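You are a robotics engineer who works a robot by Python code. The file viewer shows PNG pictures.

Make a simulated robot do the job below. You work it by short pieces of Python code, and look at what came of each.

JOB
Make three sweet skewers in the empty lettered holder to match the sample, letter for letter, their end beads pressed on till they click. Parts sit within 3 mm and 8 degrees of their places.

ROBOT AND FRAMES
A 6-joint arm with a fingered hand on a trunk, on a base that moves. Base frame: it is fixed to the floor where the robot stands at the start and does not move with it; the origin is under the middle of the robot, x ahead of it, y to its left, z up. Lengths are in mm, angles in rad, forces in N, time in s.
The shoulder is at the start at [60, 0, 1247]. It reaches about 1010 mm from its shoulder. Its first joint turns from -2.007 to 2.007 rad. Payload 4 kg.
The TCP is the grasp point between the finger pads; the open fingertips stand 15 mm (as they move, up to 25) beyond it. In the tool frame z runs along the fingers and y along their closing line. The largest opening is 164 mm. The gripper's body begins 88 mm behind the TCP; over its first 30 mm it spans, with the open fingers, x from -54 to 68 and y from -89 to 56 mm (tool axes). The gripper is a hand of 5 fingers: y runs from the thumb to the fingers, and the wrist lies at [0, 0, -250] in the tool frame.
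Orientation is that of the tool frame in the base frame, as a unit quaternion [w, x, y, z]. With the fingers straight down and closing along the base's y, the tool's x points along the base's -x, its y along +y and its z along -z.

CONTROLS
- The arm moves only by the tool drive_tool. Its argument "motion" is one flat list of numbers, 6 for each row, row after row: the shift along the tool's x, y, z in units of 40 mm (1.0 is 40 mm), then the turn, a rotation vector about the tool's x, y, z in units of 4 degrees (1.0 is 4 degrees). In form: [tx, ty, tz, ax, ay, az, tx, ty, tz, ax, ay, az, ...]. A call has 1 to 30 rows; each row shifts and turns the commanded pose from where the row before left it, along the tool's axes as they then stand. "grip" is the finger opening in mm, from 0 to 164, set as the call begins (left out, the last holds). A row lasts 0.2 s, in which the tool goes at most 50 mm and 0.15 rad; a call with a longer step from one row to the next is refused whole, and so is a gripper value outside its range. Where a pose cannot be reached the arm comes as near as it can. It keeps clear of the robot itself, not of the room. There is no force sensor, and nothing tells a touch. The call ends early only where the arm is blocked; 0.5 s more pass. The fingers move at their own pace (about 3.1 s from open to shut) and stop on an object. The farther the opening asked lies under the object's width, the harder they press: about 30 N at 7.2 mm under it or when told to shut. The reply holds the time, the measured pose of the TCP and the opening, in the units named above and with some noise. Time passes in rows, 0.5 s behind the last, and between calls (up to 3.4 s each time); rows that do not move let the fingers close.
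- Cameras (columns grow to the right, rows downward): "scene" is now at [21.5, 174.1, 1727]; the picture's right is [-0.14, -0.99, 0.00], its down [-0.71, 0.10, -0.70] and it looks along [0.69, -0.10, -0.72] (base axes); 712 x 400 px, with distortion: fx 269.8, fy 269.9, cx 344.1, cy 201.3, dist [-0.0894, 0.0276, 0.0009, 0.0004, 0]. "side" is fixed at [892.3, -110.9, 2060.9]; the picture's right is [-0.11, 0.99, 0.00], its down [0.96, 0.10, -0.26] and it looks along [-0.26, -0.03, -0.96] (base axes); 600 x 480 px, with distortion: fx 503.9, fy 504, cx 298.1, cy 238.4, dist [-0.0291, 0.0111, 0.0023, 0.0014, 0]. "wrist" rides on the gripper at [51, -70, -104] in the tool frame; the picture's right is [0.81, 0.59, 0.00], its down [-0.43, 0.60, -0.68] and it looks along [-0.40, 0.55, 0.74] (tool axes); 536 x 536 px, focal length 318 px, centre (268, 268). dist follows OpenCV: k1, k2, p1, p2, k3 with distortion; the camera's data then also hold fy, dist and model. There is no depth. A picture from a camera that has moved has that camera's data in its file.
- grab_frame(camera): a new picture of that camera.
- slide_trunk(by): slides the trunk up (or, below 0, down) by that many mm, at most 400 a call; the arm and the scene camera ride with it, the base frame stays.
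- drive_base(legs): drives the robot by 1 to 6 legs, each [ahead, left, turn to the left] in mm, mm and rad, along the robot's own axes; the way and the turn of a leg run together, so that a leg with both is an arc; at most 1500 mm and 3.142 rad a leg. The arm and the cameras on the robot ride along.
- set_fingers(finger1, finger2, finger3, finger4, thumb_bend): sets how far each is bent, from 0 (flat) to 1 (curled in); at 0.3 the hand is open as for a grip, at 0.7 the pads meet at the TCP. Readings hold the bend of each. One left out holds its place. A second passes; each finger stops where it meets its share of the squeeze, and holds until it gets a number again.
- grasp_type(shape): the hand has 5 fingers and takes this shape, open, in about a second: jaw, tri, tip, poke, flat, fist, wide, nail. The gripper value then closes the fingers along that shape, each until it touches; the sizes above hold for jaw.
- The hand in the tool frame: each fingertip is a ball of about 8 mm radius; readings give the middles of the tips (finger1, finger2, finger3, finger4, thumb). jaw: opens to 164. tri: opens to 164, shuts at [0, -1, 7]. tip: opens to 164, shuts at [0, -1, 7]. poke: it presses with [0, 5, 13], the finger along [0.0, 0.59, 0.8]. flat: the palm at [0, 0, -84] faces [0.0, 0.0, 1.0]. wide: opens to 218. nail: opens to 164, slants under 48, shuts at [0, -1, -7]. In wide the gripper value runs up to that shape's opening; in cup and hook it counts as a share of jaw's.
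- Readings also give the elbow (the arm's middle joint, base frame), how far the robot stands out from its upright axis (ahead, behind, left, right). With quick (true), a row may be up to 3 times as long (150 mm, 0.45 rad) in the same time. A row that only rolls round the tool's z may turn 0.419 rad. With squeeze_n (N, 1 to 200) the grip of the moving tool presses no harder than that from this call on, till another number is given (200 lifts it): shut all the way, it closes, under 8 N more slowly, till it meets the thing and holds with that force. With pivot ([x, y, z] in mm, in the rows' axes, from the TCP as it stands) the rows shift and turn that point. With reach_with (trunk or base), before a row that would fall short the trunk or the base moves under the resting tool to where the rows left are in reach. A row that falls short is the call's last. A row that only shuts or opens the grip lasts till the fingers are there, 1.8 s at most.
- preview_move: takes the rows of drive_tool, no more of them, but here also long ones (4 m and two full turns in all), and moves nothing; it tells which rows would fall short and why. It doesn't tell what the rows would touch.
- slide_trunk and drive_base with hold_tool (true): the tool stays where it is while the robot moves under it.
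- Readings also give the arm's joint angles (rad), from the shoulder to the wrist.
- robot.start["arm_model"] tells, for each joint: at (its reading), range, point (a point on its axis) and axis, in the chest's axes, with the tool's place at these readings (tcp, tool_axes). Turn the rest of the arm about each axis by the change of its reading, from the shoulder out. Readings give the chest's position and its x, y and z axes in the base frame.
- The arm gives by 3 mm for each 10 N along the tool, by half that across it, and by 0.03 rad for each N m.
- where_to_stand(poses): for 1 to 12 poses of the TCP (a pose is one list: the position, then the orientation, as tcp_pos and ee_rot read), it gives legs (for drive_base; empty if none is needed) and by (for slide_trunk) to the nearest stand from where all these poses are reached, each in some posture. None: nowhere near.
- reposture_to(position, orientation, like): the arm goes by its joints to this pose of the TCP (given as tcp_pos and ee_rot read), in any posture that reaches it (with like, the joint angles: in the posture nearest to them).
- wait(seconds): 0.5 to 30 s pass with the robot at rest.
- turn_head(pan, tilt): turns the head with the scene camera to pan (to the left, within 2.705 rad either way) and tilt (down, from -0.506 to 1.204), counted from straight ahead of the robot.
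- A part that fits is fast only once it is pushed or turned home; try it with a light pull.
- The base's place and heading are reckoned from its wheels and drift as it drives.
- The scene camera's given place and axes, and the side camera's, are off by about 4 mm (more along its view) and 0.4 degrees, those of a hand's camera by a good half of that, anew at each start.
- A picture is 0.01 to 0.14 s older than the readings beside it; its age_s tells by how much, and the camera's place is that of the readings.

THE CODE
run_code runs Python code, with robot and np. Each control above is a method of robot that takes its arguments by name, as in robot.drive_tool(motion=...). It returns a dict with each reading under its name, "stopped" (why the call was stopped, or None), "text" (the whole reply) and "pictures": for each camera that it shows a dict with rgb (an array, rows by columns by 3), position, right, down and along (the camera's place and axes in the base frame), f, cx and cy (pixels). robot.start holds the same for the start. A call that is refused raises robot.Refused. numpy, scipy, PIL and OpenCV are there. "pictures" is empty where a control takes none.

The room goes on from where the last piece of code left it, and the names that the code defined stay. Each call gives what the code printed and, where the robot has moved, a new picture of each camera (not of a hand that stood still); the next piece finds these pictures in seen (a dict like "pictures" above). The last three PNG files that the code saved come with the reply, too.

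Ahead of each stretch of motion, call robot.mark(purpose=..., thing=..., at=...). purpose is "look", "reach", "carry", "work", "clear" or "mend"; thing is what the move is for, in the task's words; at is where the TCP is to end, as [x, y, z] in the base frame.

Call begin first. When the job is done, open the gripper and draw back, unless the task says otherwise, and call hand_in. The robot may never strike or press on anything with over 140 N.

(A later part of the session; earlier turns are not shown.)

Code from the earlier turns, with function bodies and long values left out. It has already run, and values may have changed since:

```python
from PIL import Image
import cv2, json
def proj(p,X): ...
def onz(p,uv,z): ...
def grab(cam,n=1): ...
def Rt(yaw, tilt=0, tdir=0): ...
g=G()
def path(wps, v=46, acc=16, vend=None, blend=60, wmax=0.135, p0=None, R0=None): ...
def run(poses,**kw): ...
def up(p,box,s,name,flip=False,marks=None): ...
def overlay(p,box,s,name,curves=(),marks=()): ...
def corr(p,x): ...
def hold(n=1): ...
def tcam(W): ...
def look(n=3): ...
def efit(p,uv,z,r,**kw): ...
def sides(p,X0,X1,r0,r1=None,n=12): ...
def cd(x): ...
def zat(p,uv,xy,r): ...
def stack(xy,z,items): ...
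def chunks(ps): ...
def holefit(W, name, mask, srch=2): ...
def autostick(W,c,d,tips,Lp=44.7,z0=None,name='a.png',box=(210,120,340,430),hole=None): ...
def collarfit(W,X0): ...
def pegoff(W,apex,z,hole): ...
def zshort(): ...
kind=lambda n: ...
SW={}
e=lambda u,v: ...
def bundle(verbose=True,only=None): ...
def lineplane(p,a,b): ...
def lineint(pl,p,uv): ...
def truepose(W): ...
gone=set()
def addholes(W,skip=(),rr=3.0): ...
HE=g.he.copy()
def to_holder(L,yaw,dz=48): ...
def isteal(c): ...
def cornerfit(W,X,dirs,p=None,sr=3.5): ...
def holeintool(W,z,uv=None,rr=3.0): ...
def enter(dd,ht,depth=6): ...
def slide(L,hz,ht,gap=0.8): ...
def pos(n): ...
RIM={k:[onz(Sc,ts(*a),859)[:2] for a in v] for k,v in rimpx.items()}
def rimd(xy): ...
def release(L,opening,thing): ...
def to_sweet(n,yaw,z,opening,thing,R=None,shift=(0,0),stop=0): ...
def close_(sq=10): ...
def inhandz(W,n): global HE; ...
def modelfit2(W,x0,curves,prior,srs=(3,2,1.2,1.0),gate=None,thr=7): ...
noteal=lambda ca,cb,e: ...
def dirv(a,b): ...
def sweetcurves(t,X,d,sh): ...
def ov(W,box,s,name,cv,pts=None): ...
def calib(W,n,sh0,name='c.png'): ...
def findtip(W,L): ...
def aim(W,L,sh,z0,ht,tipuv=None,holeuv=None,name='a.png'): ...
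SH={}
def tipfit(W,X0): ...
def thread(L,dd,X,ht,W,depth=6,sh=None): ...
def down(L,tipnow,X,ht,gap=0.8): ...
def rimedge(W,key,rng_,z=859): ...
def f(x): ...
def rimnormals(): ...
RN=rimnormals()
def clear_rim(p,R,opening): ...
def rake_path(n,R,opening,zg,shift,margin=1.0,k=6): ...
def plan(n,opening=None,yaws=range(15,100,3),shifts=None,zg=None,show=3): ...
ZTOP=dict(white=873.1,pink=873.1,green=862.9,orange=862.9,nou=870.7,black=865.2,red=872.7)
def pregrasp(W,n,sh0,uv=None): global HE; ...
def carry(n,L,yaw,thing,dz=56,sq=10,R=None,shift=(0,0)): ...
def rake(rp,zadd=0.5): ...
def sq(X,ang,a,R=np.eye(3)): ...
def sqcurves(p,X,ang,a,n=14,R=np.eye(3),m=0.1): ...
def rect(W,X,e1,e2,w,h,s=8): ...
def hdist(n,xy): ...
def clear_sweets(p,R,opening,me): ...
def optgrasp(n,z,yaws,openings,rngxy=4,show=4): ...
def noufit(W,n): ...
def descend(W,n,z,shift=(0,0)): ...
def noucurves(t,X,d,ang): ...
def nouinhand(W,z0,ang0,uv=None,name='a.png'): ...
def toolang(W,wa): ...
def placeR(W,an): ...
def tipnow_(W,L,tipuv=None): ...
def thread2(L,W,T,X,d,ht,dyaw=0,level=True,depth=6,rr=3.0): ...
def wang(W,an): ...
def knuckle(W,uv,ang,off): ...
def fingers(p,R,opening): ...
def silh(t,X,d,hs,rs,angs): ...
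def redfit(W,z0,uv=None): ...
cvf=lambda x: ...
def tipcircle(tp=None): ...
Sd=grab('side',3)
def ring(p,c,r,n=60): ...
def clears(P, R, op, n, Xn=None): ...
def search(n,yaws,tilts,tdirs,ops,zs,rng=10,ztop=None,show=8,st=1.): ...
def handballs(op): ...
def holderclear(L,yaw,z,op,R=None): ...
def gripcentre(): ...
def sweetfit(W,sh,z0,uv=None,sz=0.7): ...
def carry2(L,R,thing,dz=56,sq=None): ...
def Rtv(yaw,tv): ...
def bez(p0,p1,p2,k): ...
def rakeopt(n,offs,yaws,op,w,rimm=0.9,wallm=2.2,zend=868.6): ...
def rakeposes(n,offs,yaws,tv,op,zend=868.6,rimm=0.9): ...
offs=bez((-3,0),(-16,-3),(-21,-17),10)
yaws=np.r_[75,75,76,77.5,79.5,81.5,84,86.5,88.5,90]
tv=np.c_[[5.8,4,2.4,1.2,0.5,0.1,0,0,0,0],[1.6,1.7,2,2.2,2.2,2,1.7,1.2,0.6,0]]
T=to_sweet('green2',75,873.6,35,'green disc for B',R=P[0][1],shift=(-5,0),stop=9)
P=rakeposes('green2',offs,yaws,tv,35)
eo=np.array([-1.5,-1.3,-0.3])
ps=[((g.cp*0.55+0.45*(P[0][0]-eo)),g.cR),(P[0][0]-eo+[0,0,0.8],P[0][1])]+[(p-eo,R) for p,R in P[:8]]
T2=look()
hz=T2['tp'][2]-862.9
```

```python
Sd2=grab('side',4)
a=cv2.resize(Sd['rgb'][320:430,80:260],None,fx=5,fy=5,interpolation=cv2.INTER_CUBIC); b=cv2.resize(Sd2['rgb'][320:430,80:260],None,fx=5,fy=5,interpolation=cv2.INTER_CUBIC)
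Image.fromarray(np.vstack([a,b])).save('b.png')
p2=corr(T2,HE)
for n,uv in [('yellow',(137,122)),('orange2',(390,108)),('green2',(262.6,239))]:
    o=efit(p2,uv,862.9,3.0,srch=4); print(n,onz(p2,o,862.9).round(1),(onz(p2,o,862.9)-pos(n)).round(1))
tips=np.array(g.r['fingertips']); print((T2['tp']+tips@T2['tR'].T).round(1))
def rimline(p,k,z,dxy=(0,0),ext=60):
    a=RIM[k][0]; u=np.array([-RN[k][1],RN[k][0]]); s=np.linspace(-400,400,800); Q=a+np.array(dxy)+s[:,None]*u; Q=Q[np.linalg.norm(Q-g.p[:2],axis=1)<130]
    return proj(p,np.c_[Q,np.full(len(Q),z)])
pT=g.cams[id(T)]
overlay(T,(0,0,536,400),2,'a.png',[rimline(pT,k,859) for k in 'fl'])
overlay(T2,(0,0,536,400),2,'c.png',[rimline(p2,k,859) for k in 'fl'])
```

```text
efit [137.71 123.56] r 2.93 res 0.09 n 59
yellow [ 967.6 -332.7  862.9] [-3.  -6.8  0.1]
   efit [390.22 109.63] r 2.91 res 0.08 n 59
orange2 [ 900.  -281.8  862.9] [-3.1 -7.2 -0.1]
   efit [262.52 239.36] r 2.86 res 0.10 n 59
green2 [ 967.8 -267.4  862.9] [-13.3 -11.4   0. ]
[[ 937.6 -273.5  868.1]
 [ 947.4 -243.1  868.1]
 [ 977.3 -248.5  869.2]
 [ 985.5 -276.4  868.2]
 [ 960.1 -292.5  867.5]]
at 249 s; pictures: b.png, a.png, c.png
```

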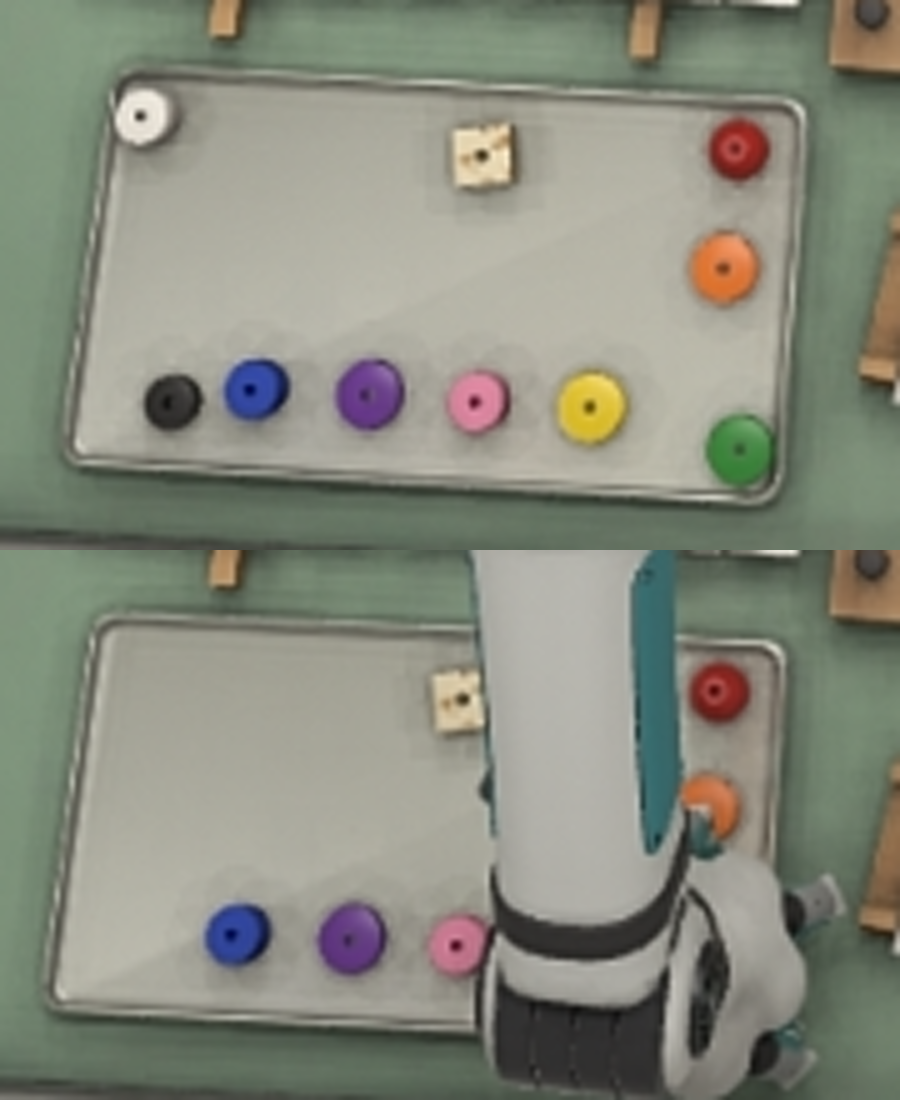

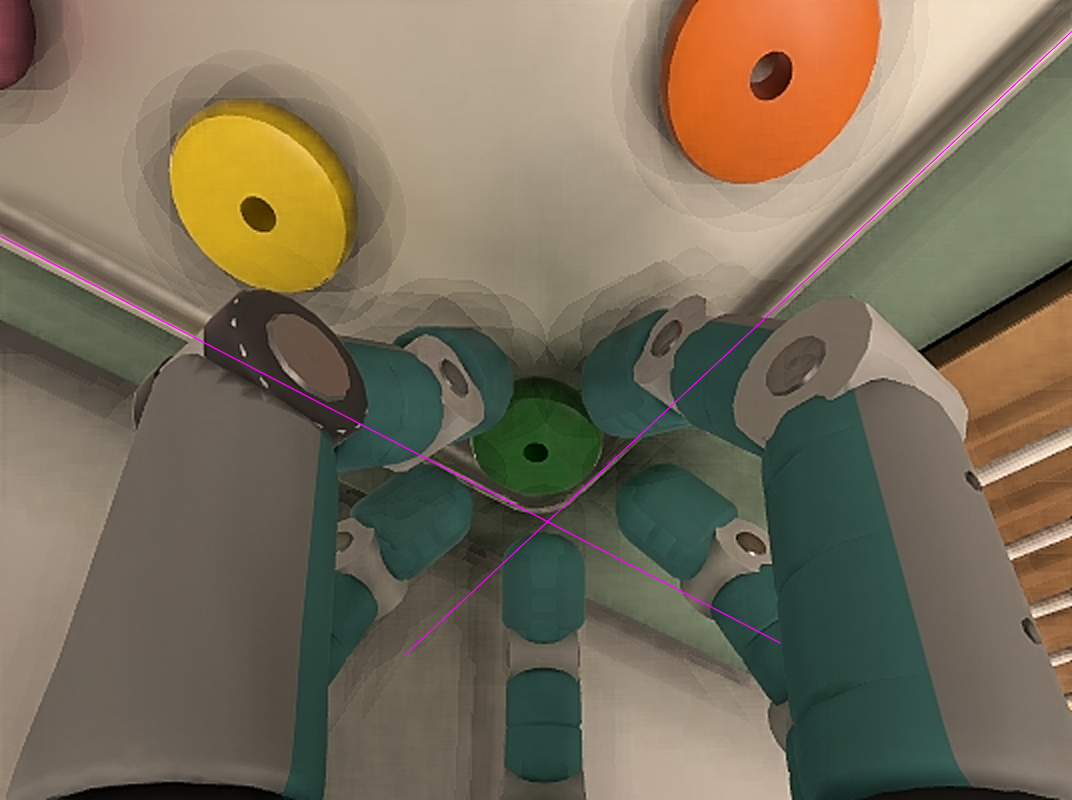

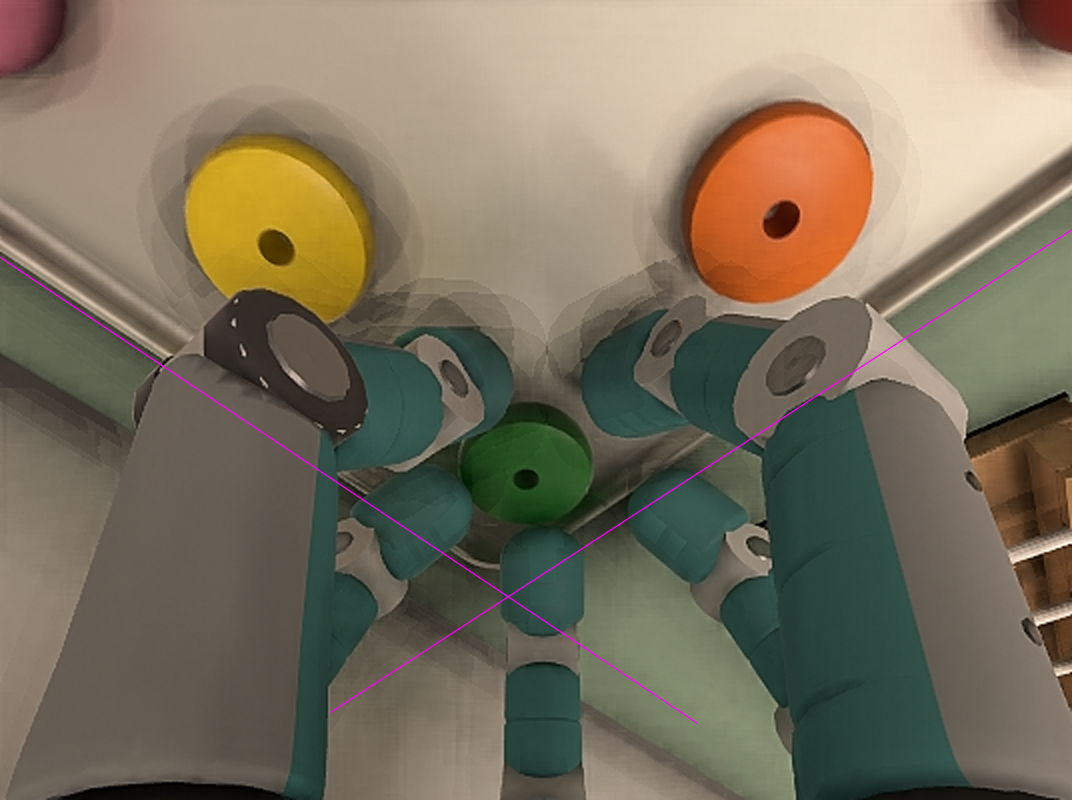

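```python
RIM0={k:[a.copy() for a in v] for k,v in RIM.items()}; X0s={n:pos(n) for n in SW if n not in gone}
sh_=np.array([-3.05,-7.0])
for k in RIM: RIM[k]=[a+sh_ for a in RIM0[k]]
for n in X0s: g.X[n]=X0s[n]+np.r_[sh_,0]
g.X['green2']=np.array([967.8,-267.4,862.9]); RIMZ=860.3
print(T2['tp'],g.cp,rimd(g.X['green2'][:2]))
Xg=g.X['green2'][:2]
pts_=np.array([(964,-267.5),(965.5,-269.5),(966,-272),(965.5,-274.5),(964,-276.7),(962,-278.5),(959.7,-279.8),(957.3,-280.7)])
yw=[86.5,86.5,86.5,86.5,87,88,89,90]; tv=np.c_[np.zeros(8),[1.2,1.2,1.2,1.2,1.0,0.7,0.3,0]]
P=rakeposes('green2',pts_-Xg,yw,tv,35,rimm=0.7)
overlay(T2,(150,130,400,330),4,'a.png',[rimline(p2,k,860) for k in 'fl'])
```

```text
[ 962.001 -267.474  874.88 ] [ 964.237 -266.123  874.1  ] [146.938  31.055 303.167  21.74 ]
0 [-3.8 -0.1] 875.5 {'nb': 13.0, 'rim': 0.7, 'wall': 7.0, 'floor': 7.1, 'zb': [868.9, 869.5, 869.4, 868.8, 868.5]}
1 [-2.3 -2.1] 875.5 {'nb': 11.3, 'rim': 0.8, 'wall': 5.6, 'floor': 7.1, 'zb': [868.9, 869.5, 869.4, 868.8, 868.5]}
2 [-1.8 -4.6] 875.4 {'nb': 9.4, 'rim': 0.8, 'wall': 5.2, 'floor': 7.0, 'zb': [868.8, 869.4, 869.3, 868.7, 868.4]}
3 [-2.3 -7.1] 874.7 {'nb': 7.2, 'rim': 0.8, 'wall': 5.8, 'floor': 6.3, 'zb': [868.1, 868.7, 868.6, 868.0, 867.7]}
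4 [-3.8 -9.3] 873.3 {'nb': 5.0, 'rim': 0.7, 'wall': 7.2, 'floor': 5.0, 'zb': [866.7, 867.2, 867.1, 866.6, 866.4]}
5 [ -5.8 -11.1] 871.1 {'nb': 2.6, 'rim': 0.7, 'wall': 8.9, 'floor': 2.9, 'zb': [864.5, 864.9, 864.8, 864.5, 864.3]}
6 [ -8.1 -12.4] 868.7 {'nb': 0.6, 'rim': 1.1, 'wall': 10.9, 'floor': 0.7, 'zb': [862.2, 862.3, 862.3, 862.2, 862.1]}
7 [-10.5 -13.3] 868.6 {'nb': 0.6, 'rim': 1.2, 'wall': 12.9, 'floor': 0.7, 'zb': [862.1, 862.1, 862.1, 862.1, 862.1]}
at 249 s; pictures: a.png
```

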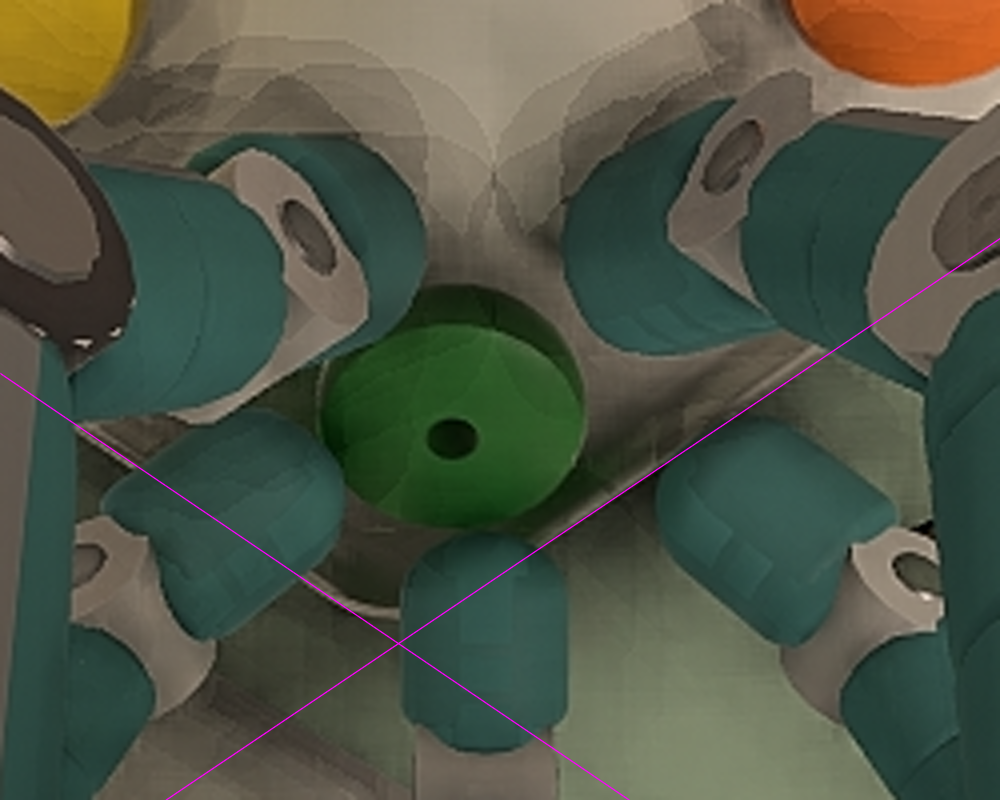

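```python
eo=T2['tp']-g.cp; eo[2]=-0.6
robot.mark(purpose='mend',thing='green disc for B: fingertip over the rim, then out of the corner',at=P[-1][0].tolist())
ex=[1.2,1.2,1.1,0.7,0.6]
ps=[(g.cp+[0.5,0.5,3.2],g.cR)]+[(p-eo+[0,0,e],R) for (p,R),e in zip(P[:5],ex)]
r=run(ps); T3=look(); up(T3,(150,110,400,360),4,'a.png')
p3=corr(T3,HE)
def where(W,n,guess=None,z=None):
    p=corr(W,HE); X=pos(n) if guess is None else np.array(guess,float); z=ZTOP[kind(n)] if z is None else z
    u0=proj(p,np.r_[X[:2],z]); gI=cv2.GaussianBlur(W['rgb'].astype(np.float32).max(2),(0,0),2.5); i,j=int(u0[1]),int(u0[0]); sub=gI[i-11:i+12,j-11:j+12]; a_,b_=np.unravel_index(sub.argmin(),sub.shape)
    o=efit(p,(j-11+b_,i-11+a_),z,3.0,srch=4); Y=onz(p,o,z); print('   ',n,Y.round(1),'moved',(Y-pos(n))[:2].round(1)); return Y
for n in ('yellow','orange2'): where(T3,n)
Yg=where(T3,'green2',T3['tp']+[3,4,0]); print((T3['tp']+np.array(g.r['fingertips'])@T3['tR'].T).round(1),T3['tp'])
```

```text
t 250.5 stop None tcp [ 963.7 -275.7  874.4] err [-2.535 -0.238 -0.1  ] rot err deg [ 0.374 -0.033 -0.323] gap 35.7 q [0.476, 1.098, 0.0, 1.223, 0.033, 0.817, -1.513] chest z 1245.9
  tips [[24.0, -7.8, 6.5], [15.3, 20.7, 7.0], [-15.3, 20.4, 6.7], [-24.0, -7.5, 6.5], [0.2, -25.3, 6.8]]
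  cam-derived tcp [ 964.21 -276.75  873.74] minus cmd [-2.02 -1.28 -0.76] rot [ 0.35 -0.12 -0.39]
Traceback (most recent call last):
  File "code115", line 11, in <module>
    for n in ('yellow','orange2'): where(T3,n)
                                   ~~~~~^^^^^^
  File "code115", line 8, in where
    p=corr(W,HE); X=pos(n) if guess is None else np.array(guess,float); z=ZTOP[kind(n)] if z is None else z
                                                                          ~~~~^^^^^^^^^
KeyError: 'yellow'
at 251 s; pictures: scene, wrist, side, a.png
```

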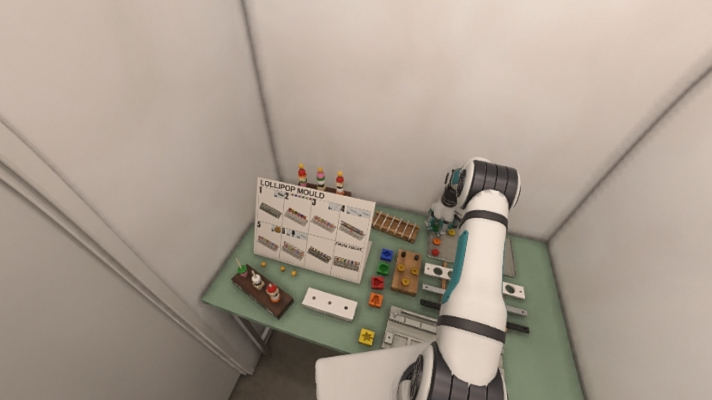

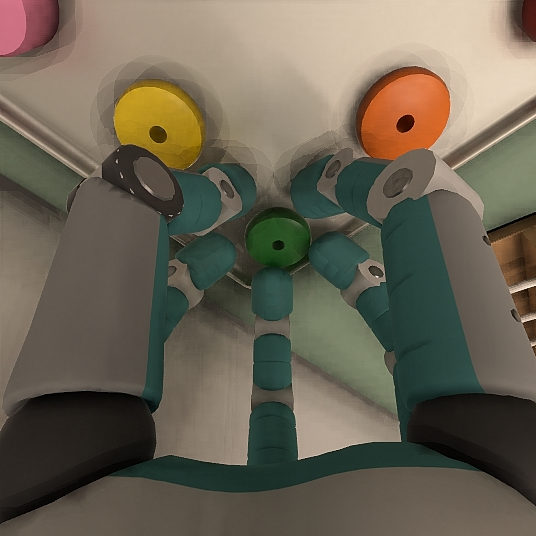

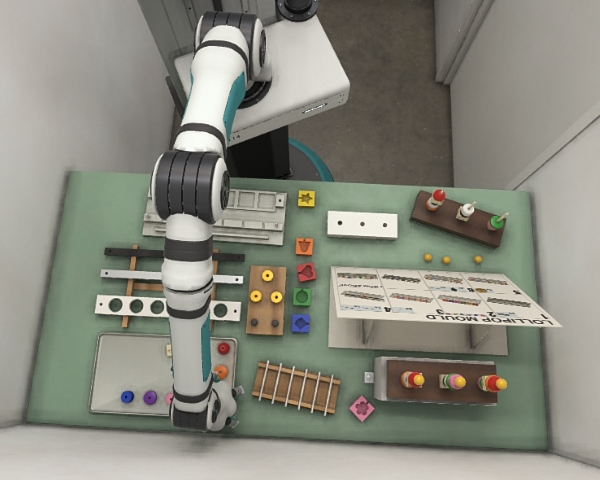

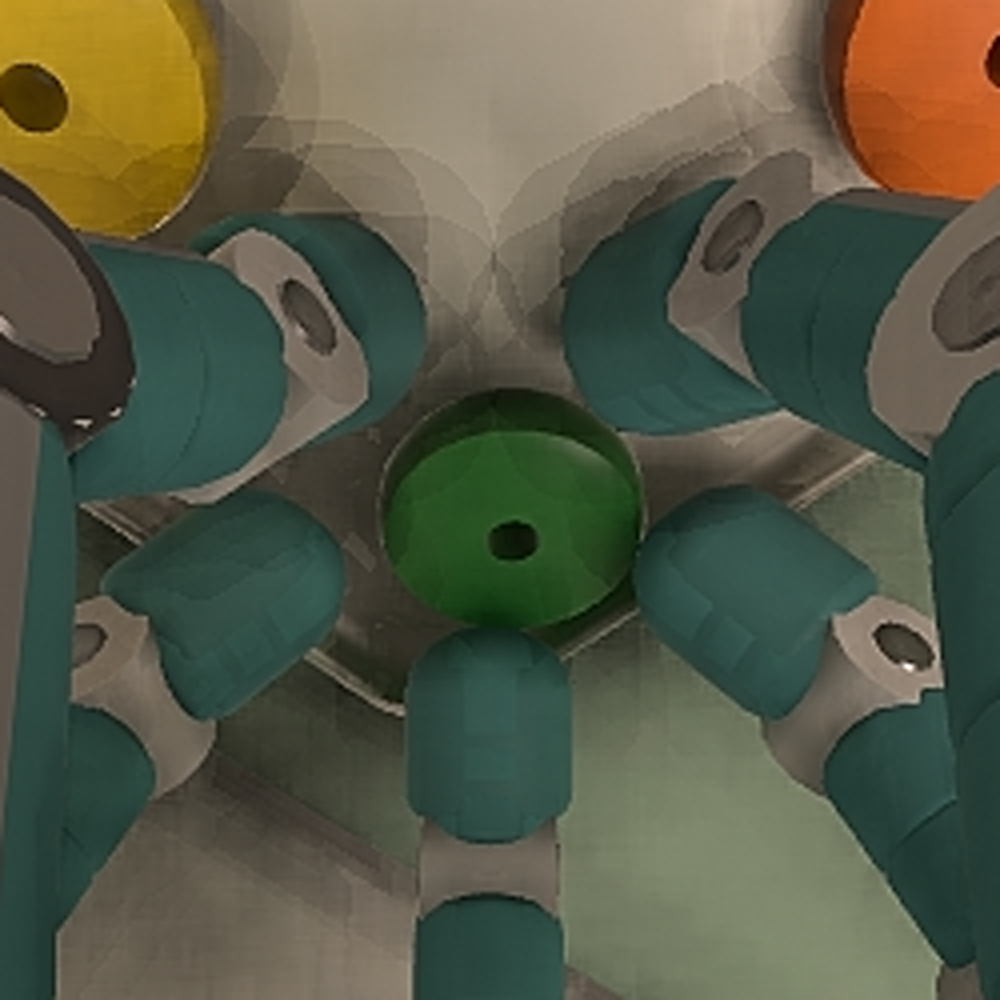

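```python
ZTOP.update(yellow=862.9,purple=862.9,blue=872.8)
Ys={n:where(T3,n) for n in ('yellow','orange2')}
Yg=where(T3,'green2',T3['tp']+[1,5,0]); print((T3['tp']+np.array(g.r['fingertips'])@T3['tR'].T).round(1),T3['tp'])
Sd3=grab('side',4)
a=cv2.resize(Sd2['rgb'][320:430,80:260],None,fx=5,fy=5,interpolation=cv2.INTER_CUBIC); b=cv2.resize(Sd3['rgb'][320:430,80:260],None,fx=5,fy=5,interpolation=cv2.INTER_CUBIC)
Image.fromarray(np.vstack([a,b])).save('b.png')
overlay(T3,(0,0,536,400),2,'a.png',[rimline(p3,k,860) for k in 'fl'])
```

```text
efit [157.67 134.2 ] r 2.94 res 0.09 n 59
    yellow [ 967.4 -335.   862.9] moved [-0.  -2.1]
   efit [404.87 123.42] r 2.92 res 0.09 n 59
    orange2 [ 900.1 -284.1  862.9] moved [ 0.1 -2.6]
   efit [277.79 244.92] r 2.85 res 0.12 n 59
    green2 [ 966.1 -269.7  862.9] moved [-1.7 -2.3]
[[ 939.6 -282.4  867.4]
 [ 949.9 -254.5  867.6]
 [ 980.4 -256.6  867.9]
 [ 987.5 -285.   867.4]
 [ 962.3 -301.3  866.7]] [ 963.956 -276.223  874.071]
at 251 s; pictures: b.png, a.png
```

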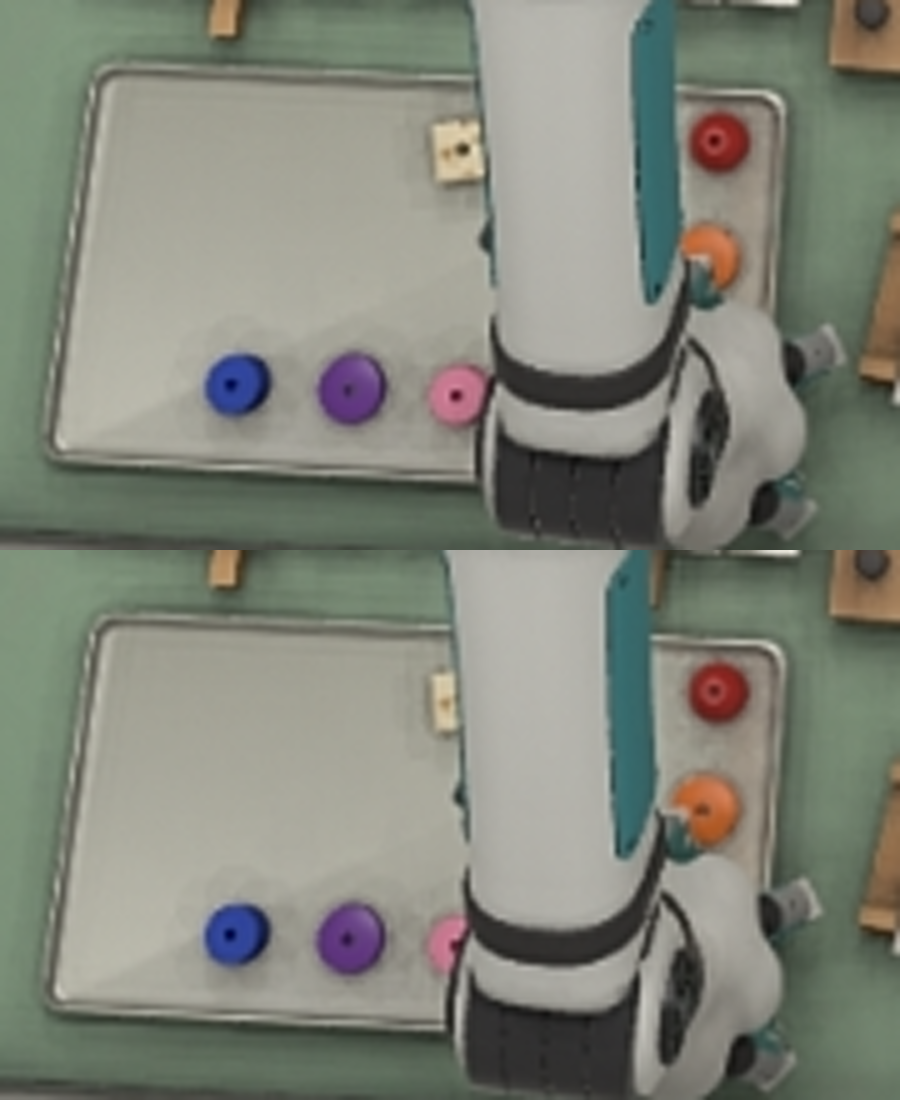

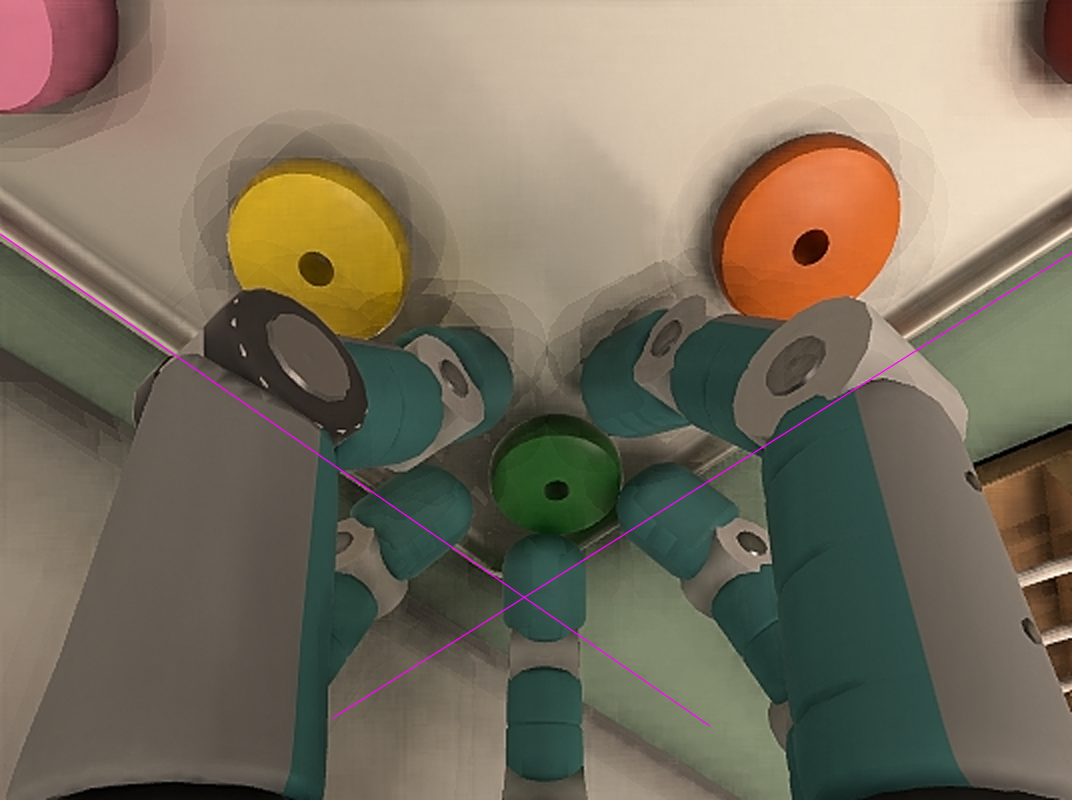

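```python
sh2=np.array([0.05,-2.35])
for k in RIM: RIM[k]=[a+sh2 for a in RIM[k]]
for n in X0s: g.X[n]=g.X[n]+np.r_[sh2,0]
g.X['green2']=Yg; g.X['yellow']=Ys['yellow']; g.X['orange2']=Ys['orange2']
tgt=np.array([-9.5,-11,-0.3]); Rn=Rtv(90,(0,0.3))
for s_ in (0.3,0.6,1): print({a:b[0].round(1).tolist() for a,b in clears((T3['tp']+s_*tgt)[None],Rn,35,'green2').items()})
robot.mark(purpose='reach',thing='green disc for B, drawn out of the corner',at=(T3['tp']+tgt).tolist())
r=run(path([(g.cp+tgt,Rn)],v=4.5,acc=5,vend=5)); T4=look(); up(T4,(150,110,400,360),4,'a.png')
Ys={n:where(T4,n) for n in ('yellow','orange2')}; Yg=where(T4,'green2',T4['tp']+[1,6,0]); print(T4['tp'])
```

```text
{'me': -8.3, 'nb': 5.6, 'rim': 1.7, 'wall': 9.1, 'floor': 5.9, 'zb': [867.4, 867.6, 867.6, 867.4, 867.3]}
{'me': -12.6, 'nb': 4.5, 'rim': 4.0, 'wall': 12.1, 'floor': 5.9, 'zb': [867.4, 867.5, 867.5, 867.4, 867.3]}
{'me': -18.4, 'nb': 3.2, 'rim': 7.5, 'wall': 16.1, 'floor': 5.7, 'zb': [867.2, 867.4, 867.4, 867.2, 867.1]}
t 251.9 stop None tcp [ 955.5 -287.1  873.7] err [-1.235 -0.638 -0.5  ] rot err deg [ 0.273  0.    -0.115] gap 35.7 q [0.487, 1.073, 0.0, 1.276, 0.012, 0.789, -1.566] chest z 1245.9
  tips [[24.0, -7.8, 6.5], [15.3, 20.7, 7.0], [-15.3, 20.4, 6.7], [-24.0, -7.5, 6.5], [0.2, -25.3, 6.8]]
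  cam-derived tcp [ 954.32 -287.84  874.04] minus cmd [-2.42 -1.38 -0.16] rot [ 0.23  0.02 -0.12]
   efit [176.41 176.85] r 2.63 res 0.40 n 28
    yellow [ 968.7 -331.2  862.9] moved [1.2 3.8]
   efit [396.34 181.06] r 4.10 res 0.22 n 25
    orange2 [ 901.7 -280.1  862.9] moved [1.6 4. ]
   efit [278.51 244.54] r 2.86 res 0.11 n 59
    green2 [ 956.2 -281.2  862.9] moved [ -9.9 -11.5]
[ 954.909 -287.47   873.87 ]
at 252 s; pictures: scene, wrist, side, a.png
```

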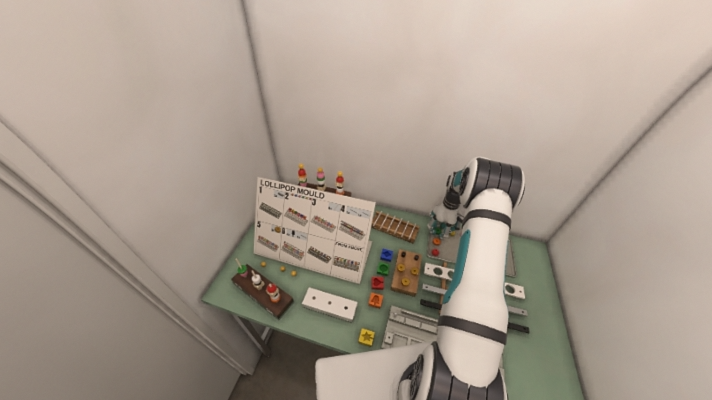

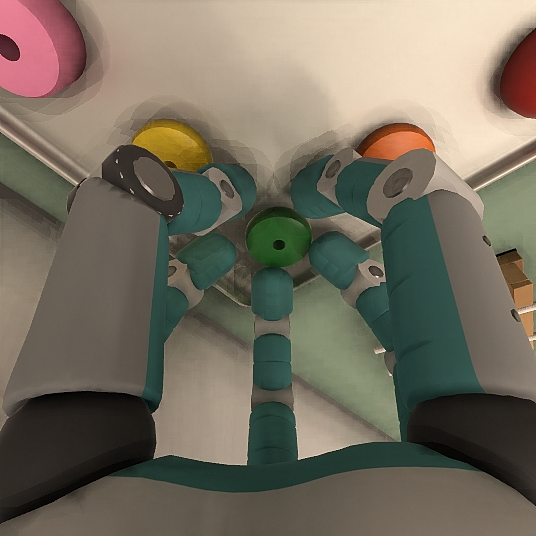

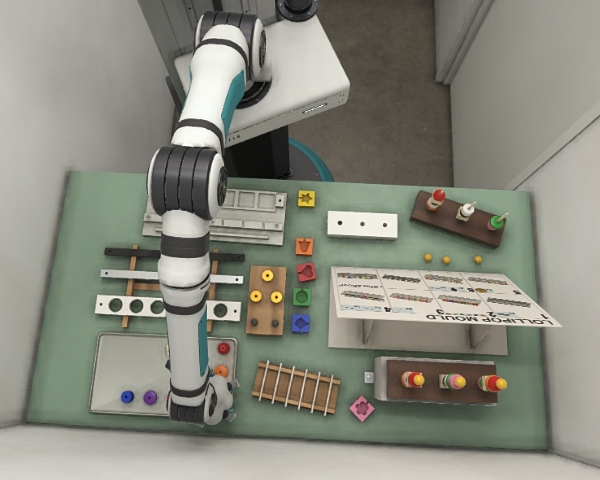

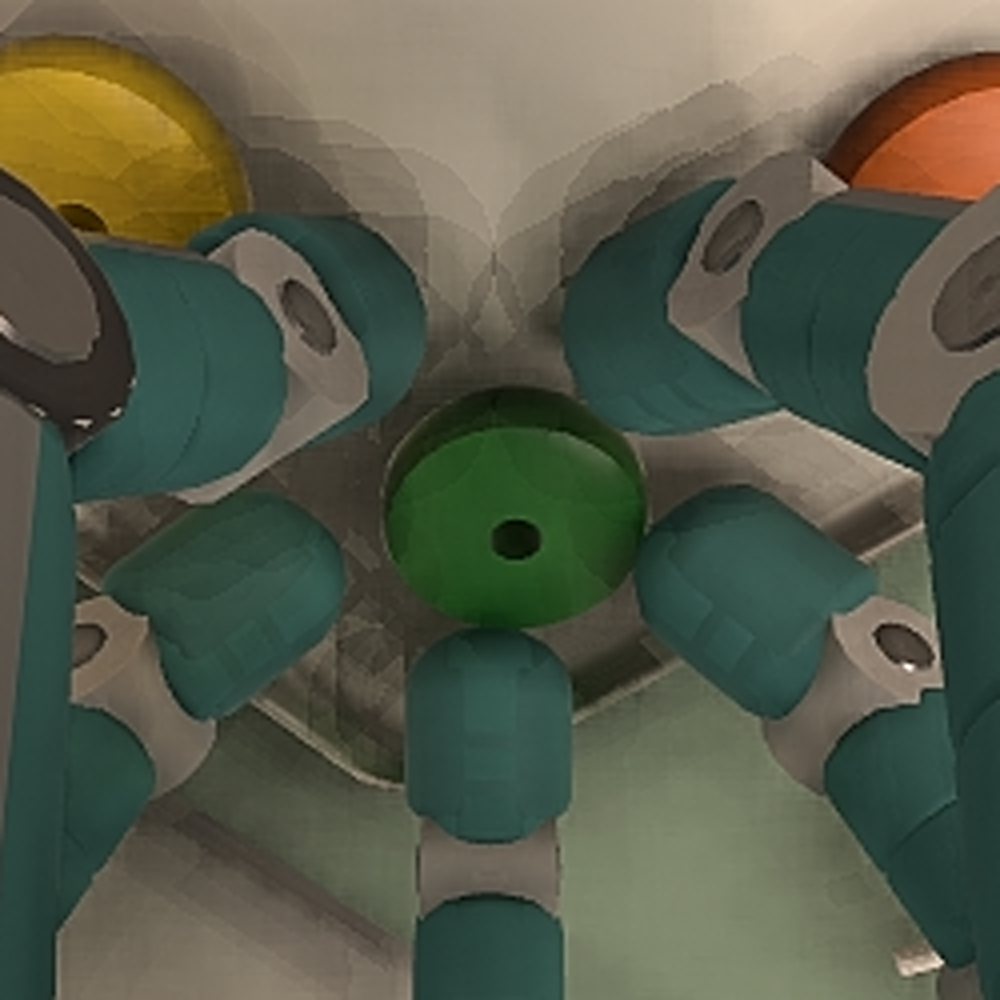

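```python
g.X['green2']=Yg; des=np.r_[Yg[:2]+[0,-0.6],868.7]; dv=des-T4['tp']
print(dv,{a:b[0].round(1).tolist() for a,b in clears(des[None],Rt(90),35,'green2').items()})
robot.mark(purpose='reach',thing='green disc for B',at=des.tolist())
r=run([(g.cp+dv*[0.65,0.65,0.08],g.cR),(g.cp+dv*[1,1,0.5],Rt(90)),(g.cp+dv,Rt(90))]); T5=look(); up(T5,(170,130,380,340),4,'a.png')
Yg=where(T5,'green2'); print(T5['tp'])
```

```text
[ 1.25   5.686 -5.17 ] {'me': 2.0, 'nb': 1.6, 'rim': 0.7, 'wall': 14.1, 'floor': 0.8, 'zb': [862.2, 862.2, 862.2, 862.2, 862.2]}
t 252.7 stop None tcp [ 955.5 -280.6  870.3] err [-2.485  0.176  1.27 ] rot err deg [ 0.573  0.    -0.115] gap 35.5 q [0.478, 1.084, 0.0, 1.265, 0.012, 0.789, -1.555] chest z 1245.9
  tips [[24.0, -7.8, 6.5], [15.3, 20.7, 7.0], [-15.3, 20.4, 6.7], [-24.0, -7.5, 6.5], [0.2, -25.3, 6.8]]
  cam-derived tcp [ 955.47 -281.5   870.51] minus cmd [-2.51 -0.72  1.48] rot [ 0.42 -0.11 -0.06]
   efit [273.21 238.94] r 2.90 res 0.10 n 59
    green2 [ 955.3 -281.   862.9] moved [-0.8  0.2]
[ 955.487 -281.048  870.404]
at 253 s; pictures: scene, wrist, side, a.png
```

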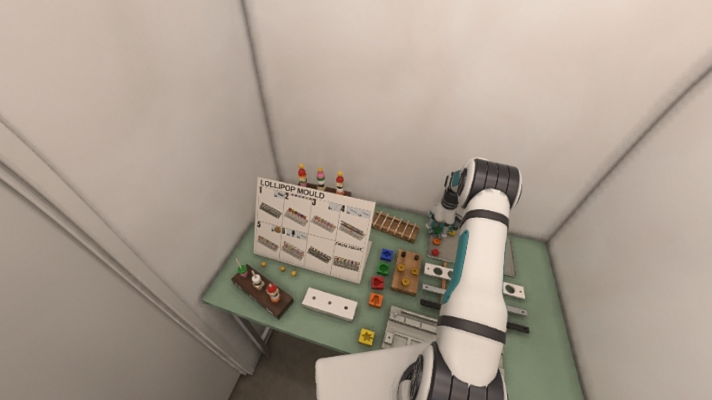

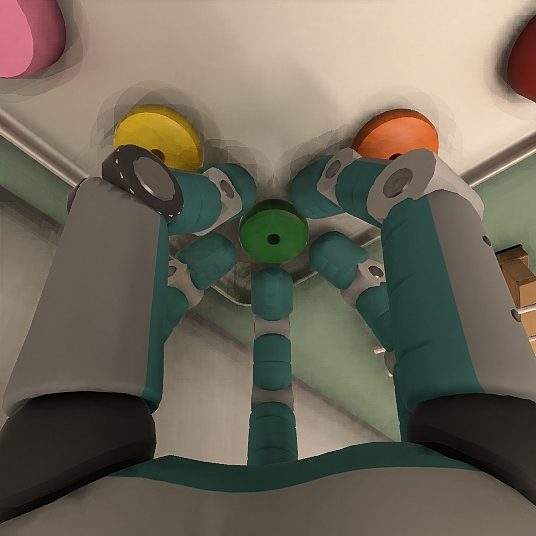

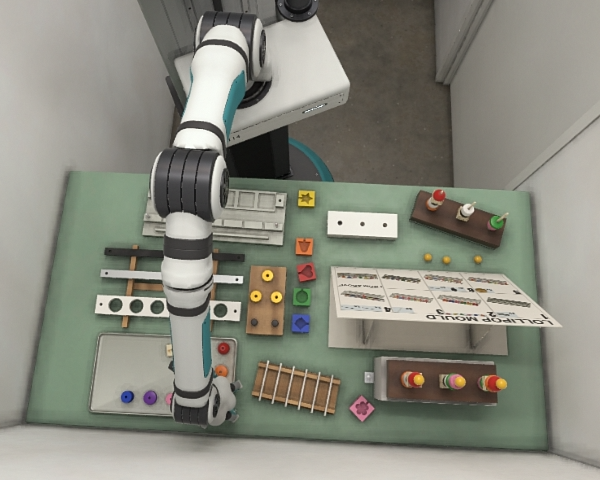

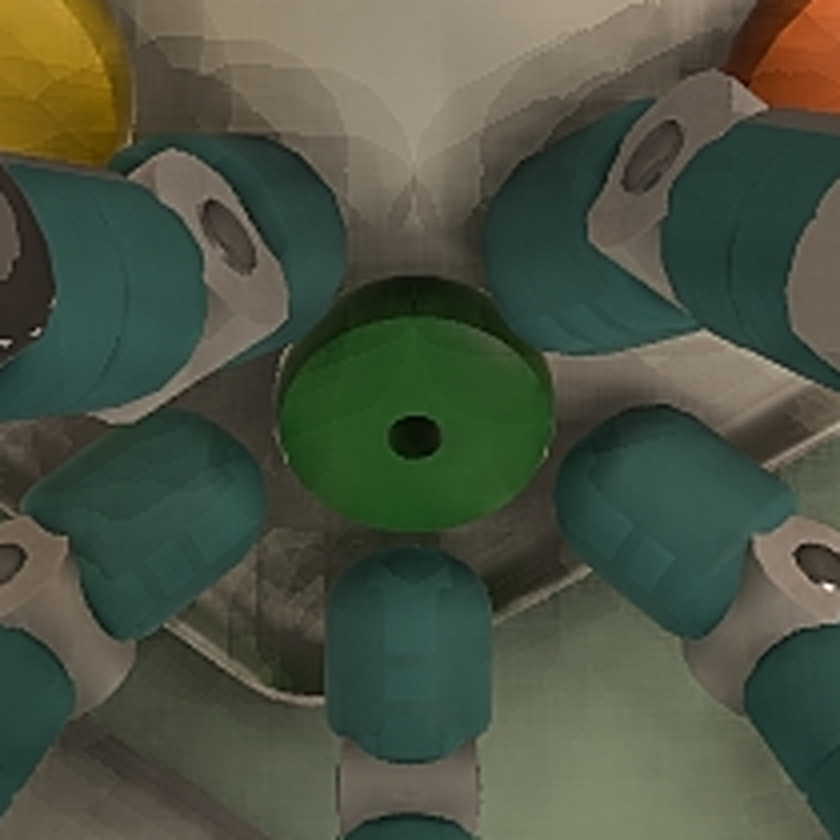

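```python
r=run([(g.cp+[-0.2,-2.0,0],g.cR)]); T6=look(); Yg=where(T6,'green2',Yg); print(T6['tp'])
```

```text
t 253.2 stop None tcp [ 956.1 -282.8  869.4] err [-1.685 -0.024  0.37 ] rot err deg [ 0.573  0.    -0.115] gap 35.5 q [0.482, 1.084, 0.0, 1.265, 0.012, 0.787, -1.56] chest z 1245.9
  tips [[24.0, -7.8, 6.5], [15.3, 20.7, 7.0], [-15.3, 20.4, 6.7], [-24.0, -7.5, 6.5], [-0.3, -25.0, 5.9]]
  cam-derived tcp [ 954.25 -284.04  871.57] minus cmd [-3.54 -1.27  2.54] rot [ 0.58 -0.18 -0.1 ]
   efit [274.97 242.88] r 2.91 res 0.09 n 59
    green2 [ 955.7 -281.1  862.9] moved [-0.5  0.1]
[ 955.174 -283.422  870.483]
at 253 s; pictures: scene, wrist, side
```

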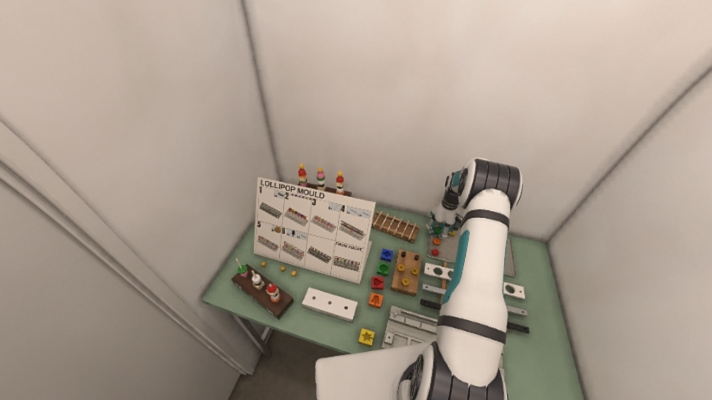

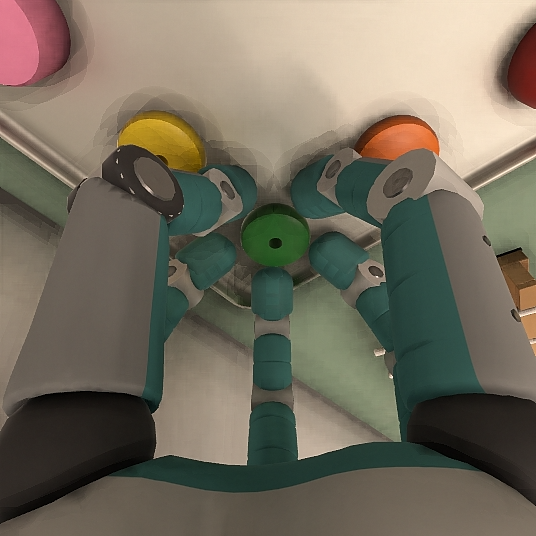

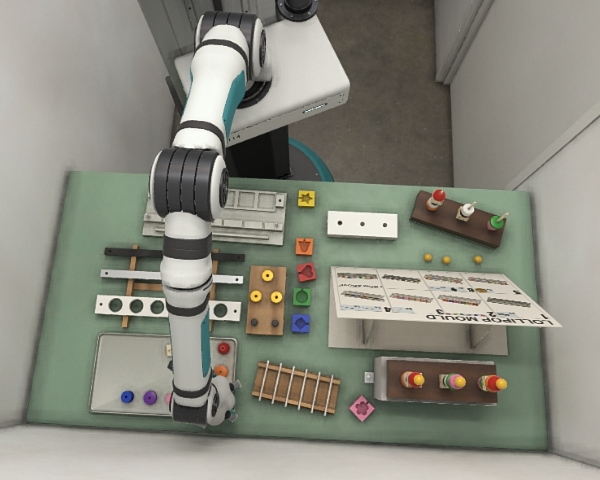

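```python
def depthfit(W,sh,z0,uv):
    t=tcam(W); h,_=holeintool(W,z0,uv,sh[0]); d=-W['tR'][2]
    cv=lambda x:sweetcurves(t,x[:3],d,sh)
    x,res,pts=modelfit2(W,h,cv,lambda x:[(x[2]-z0)/5],srs=(2,1.5,1.2,1.0),gate=lambda ca,cb,e:~(isteal(ca)|isteal(cb)))
    print('   top in tool',x.round(2),'-> tcp z %.1f'%(862.9+x[2]),'read %.1f'%W['tp'][2],'res %.2f n %d'%(res,len(pts))); return x,cv(x),pts
for W_,uv in [(T,(267.4,226)),(T3,(277.8,245)),(T4,(278.5,244.5)),(T5,(273.2,239)),(T6,(275,243))]:
    x,cv,pts=depthfit(W_,SH['green'],W_['tp'][2]-862.9,uv)
ov(T6,(220,180,330,290),8,'a.png',cv,pts)
for e in g.log[-8:]: print(e[0].round(1),np.round(e[2]['tcp_pos'],1),np.round(e[2]['joint_angles'] if 'joint_angles' in e[2] else 0,4))
print(g.log[-1][2].keys())
```

```text
hole px [267.45 225.93] r 2.78 res 0.13 n 59 tool [-2.86 -0.11 19.59]
   top in tool [-2.83 -0.09 19.58] -> tcp z 882.5 read 882.5 res 0.17 n 118
   hole px [277.77 244.88] r 2.82 res 0.12 n 59 tool [-1.68  6.24 11.17]
   top in tool [-1.75  6.36 11.27] -> tcp z 874.2 read 874.1 res 0.19 n 129
   hole px [278.49 244.54] r 2.86 res 0.09 n 59 tool [-1.22  6.14 10.97]
   top in tool [-1.2   6.11 10.91] -> tcp z 873.8 read 873.9 res 0.11 n 128
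   hole px [273.19 238.95] r 2.90 res 0.09 n 59 tool [ 0.17 -0.04  7.5 ]
   top in tool [ 0.28 -0.09  7.34] -> tcp z 870.2 read 870.4 res 0.19 n 138
   hole px [274.97 242.88] r 2.91 res 0.09 n 59 tool [-0.48  2.22  7.58]
   top in tool [-0.23  1.84  6.96] -> tcp z 869.9 read 870.5 res 0.19 n 133
[475.2 244.4 958.4] [473.7 244.8 957.9] 0
[ 475.2  244.4 1034. ] [ 474.8  243.8 1034.8] 0
[ 977.8 -254.5  883. ] [ 975.9 -255.5  882.3] 0
[ 964.2 -266.1  874.1] [ 962.9 -268.   874.4] 0
[ 966.2 -275.5  874.5] [ 963.7 -275.7  874.4] 0
[ 956.7 -286.5  874.2] [ 955.5 -287.1  873.7] 0
[ 958.  -280.8  869. ] [ 955.5 -280.6  870.3] 0
[ 957.8 -282.8  869. ] [ 956.1 -282.8  869.4] 0
dict_keys(['stopped', 'text', 'time', 'tcp_pos', 'ee_rot', 'finger_gap', 'shape', 'bend', 'fingertips', 'joint angles', 'elbow', "joints allow a turn about the tool's z of", 'trunk travel left (down, up)', 'robot x, y, heading', 'stands out', 'chest position', 'chest axes', 'head pan, tilt'])
at 253 s; pictures: a.png
```

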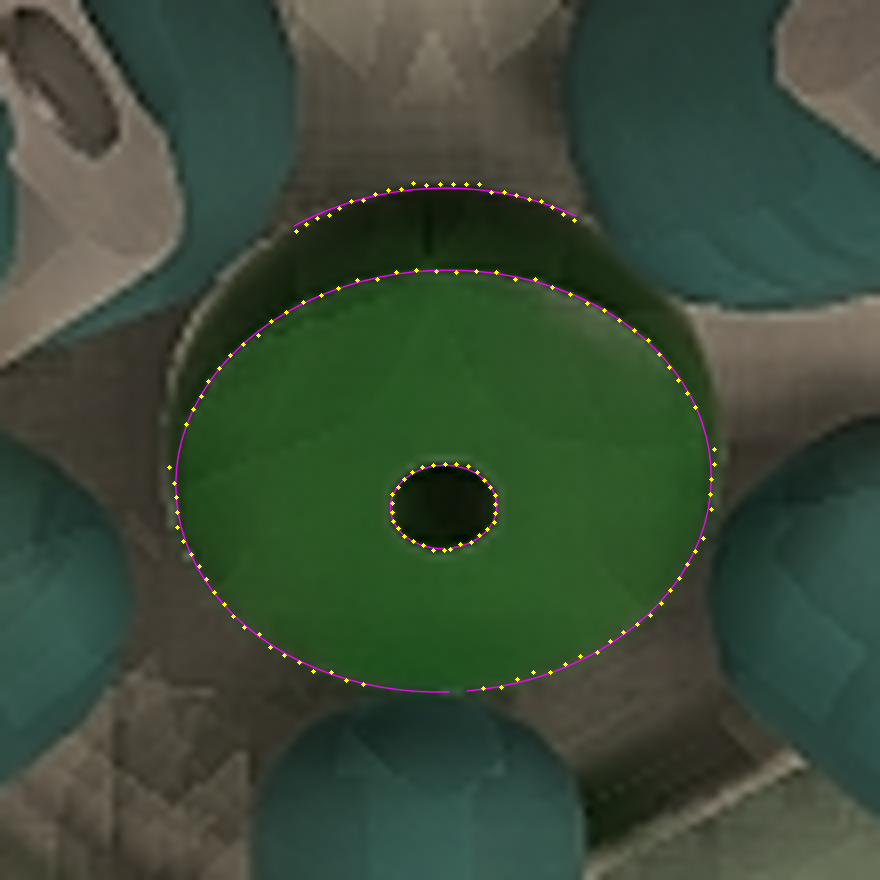

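```python
r=run([(g.cp+[0,0.5,-1.4],g.cR)]); T7=look(); x,cv,pts=depthfit(T7,SH['green'],6,(274.5,243))
if x[2]<6.6:
    r=run(hold(2),grip=0,squeeze_n=10); Wc=look(); gone.add('green2'); up(Wc,(220,180,330,290),8,'a.png'); X,d,cv2_,pts=sweetfit(Wc,SH['green'],x[2],uv=(273,242))
```

```text
t 253.5 stop None tcp [ 956.2 -282.8  869.3] err [-1.585 -0.524  1.67 ] rot err deg [ 0.573  0.    -0.115] gap 35.5 q [0.482, 1.086, 0.0, 1.264, 0.014, 0.789, -1.56] chest z 1245.9
  tips [[24.0, -7.8, 6.5], [15.3, 20.7, 7.0], [-15.4, 20.0, 7.1], [-24.0, -7.5, 6.5], [-0.3, -25.0, 5.9]]
  cam-derived tcp [ 954.36 -284.15  871.47] minus cmd [-3.42 -1.88  3.84] rot [ 0.58 -0.17 -0.13]
   hole px [275.18 243.18] r 2.85 res 0.09 n 59 tool [0.2  1.37 6.  ]
   top in tool [-0.21  2.02  6.97] -> tcp z 869.9 read 870.4 res 0.11 n 131
at 254 s; pictures: scene, wrist, side
```

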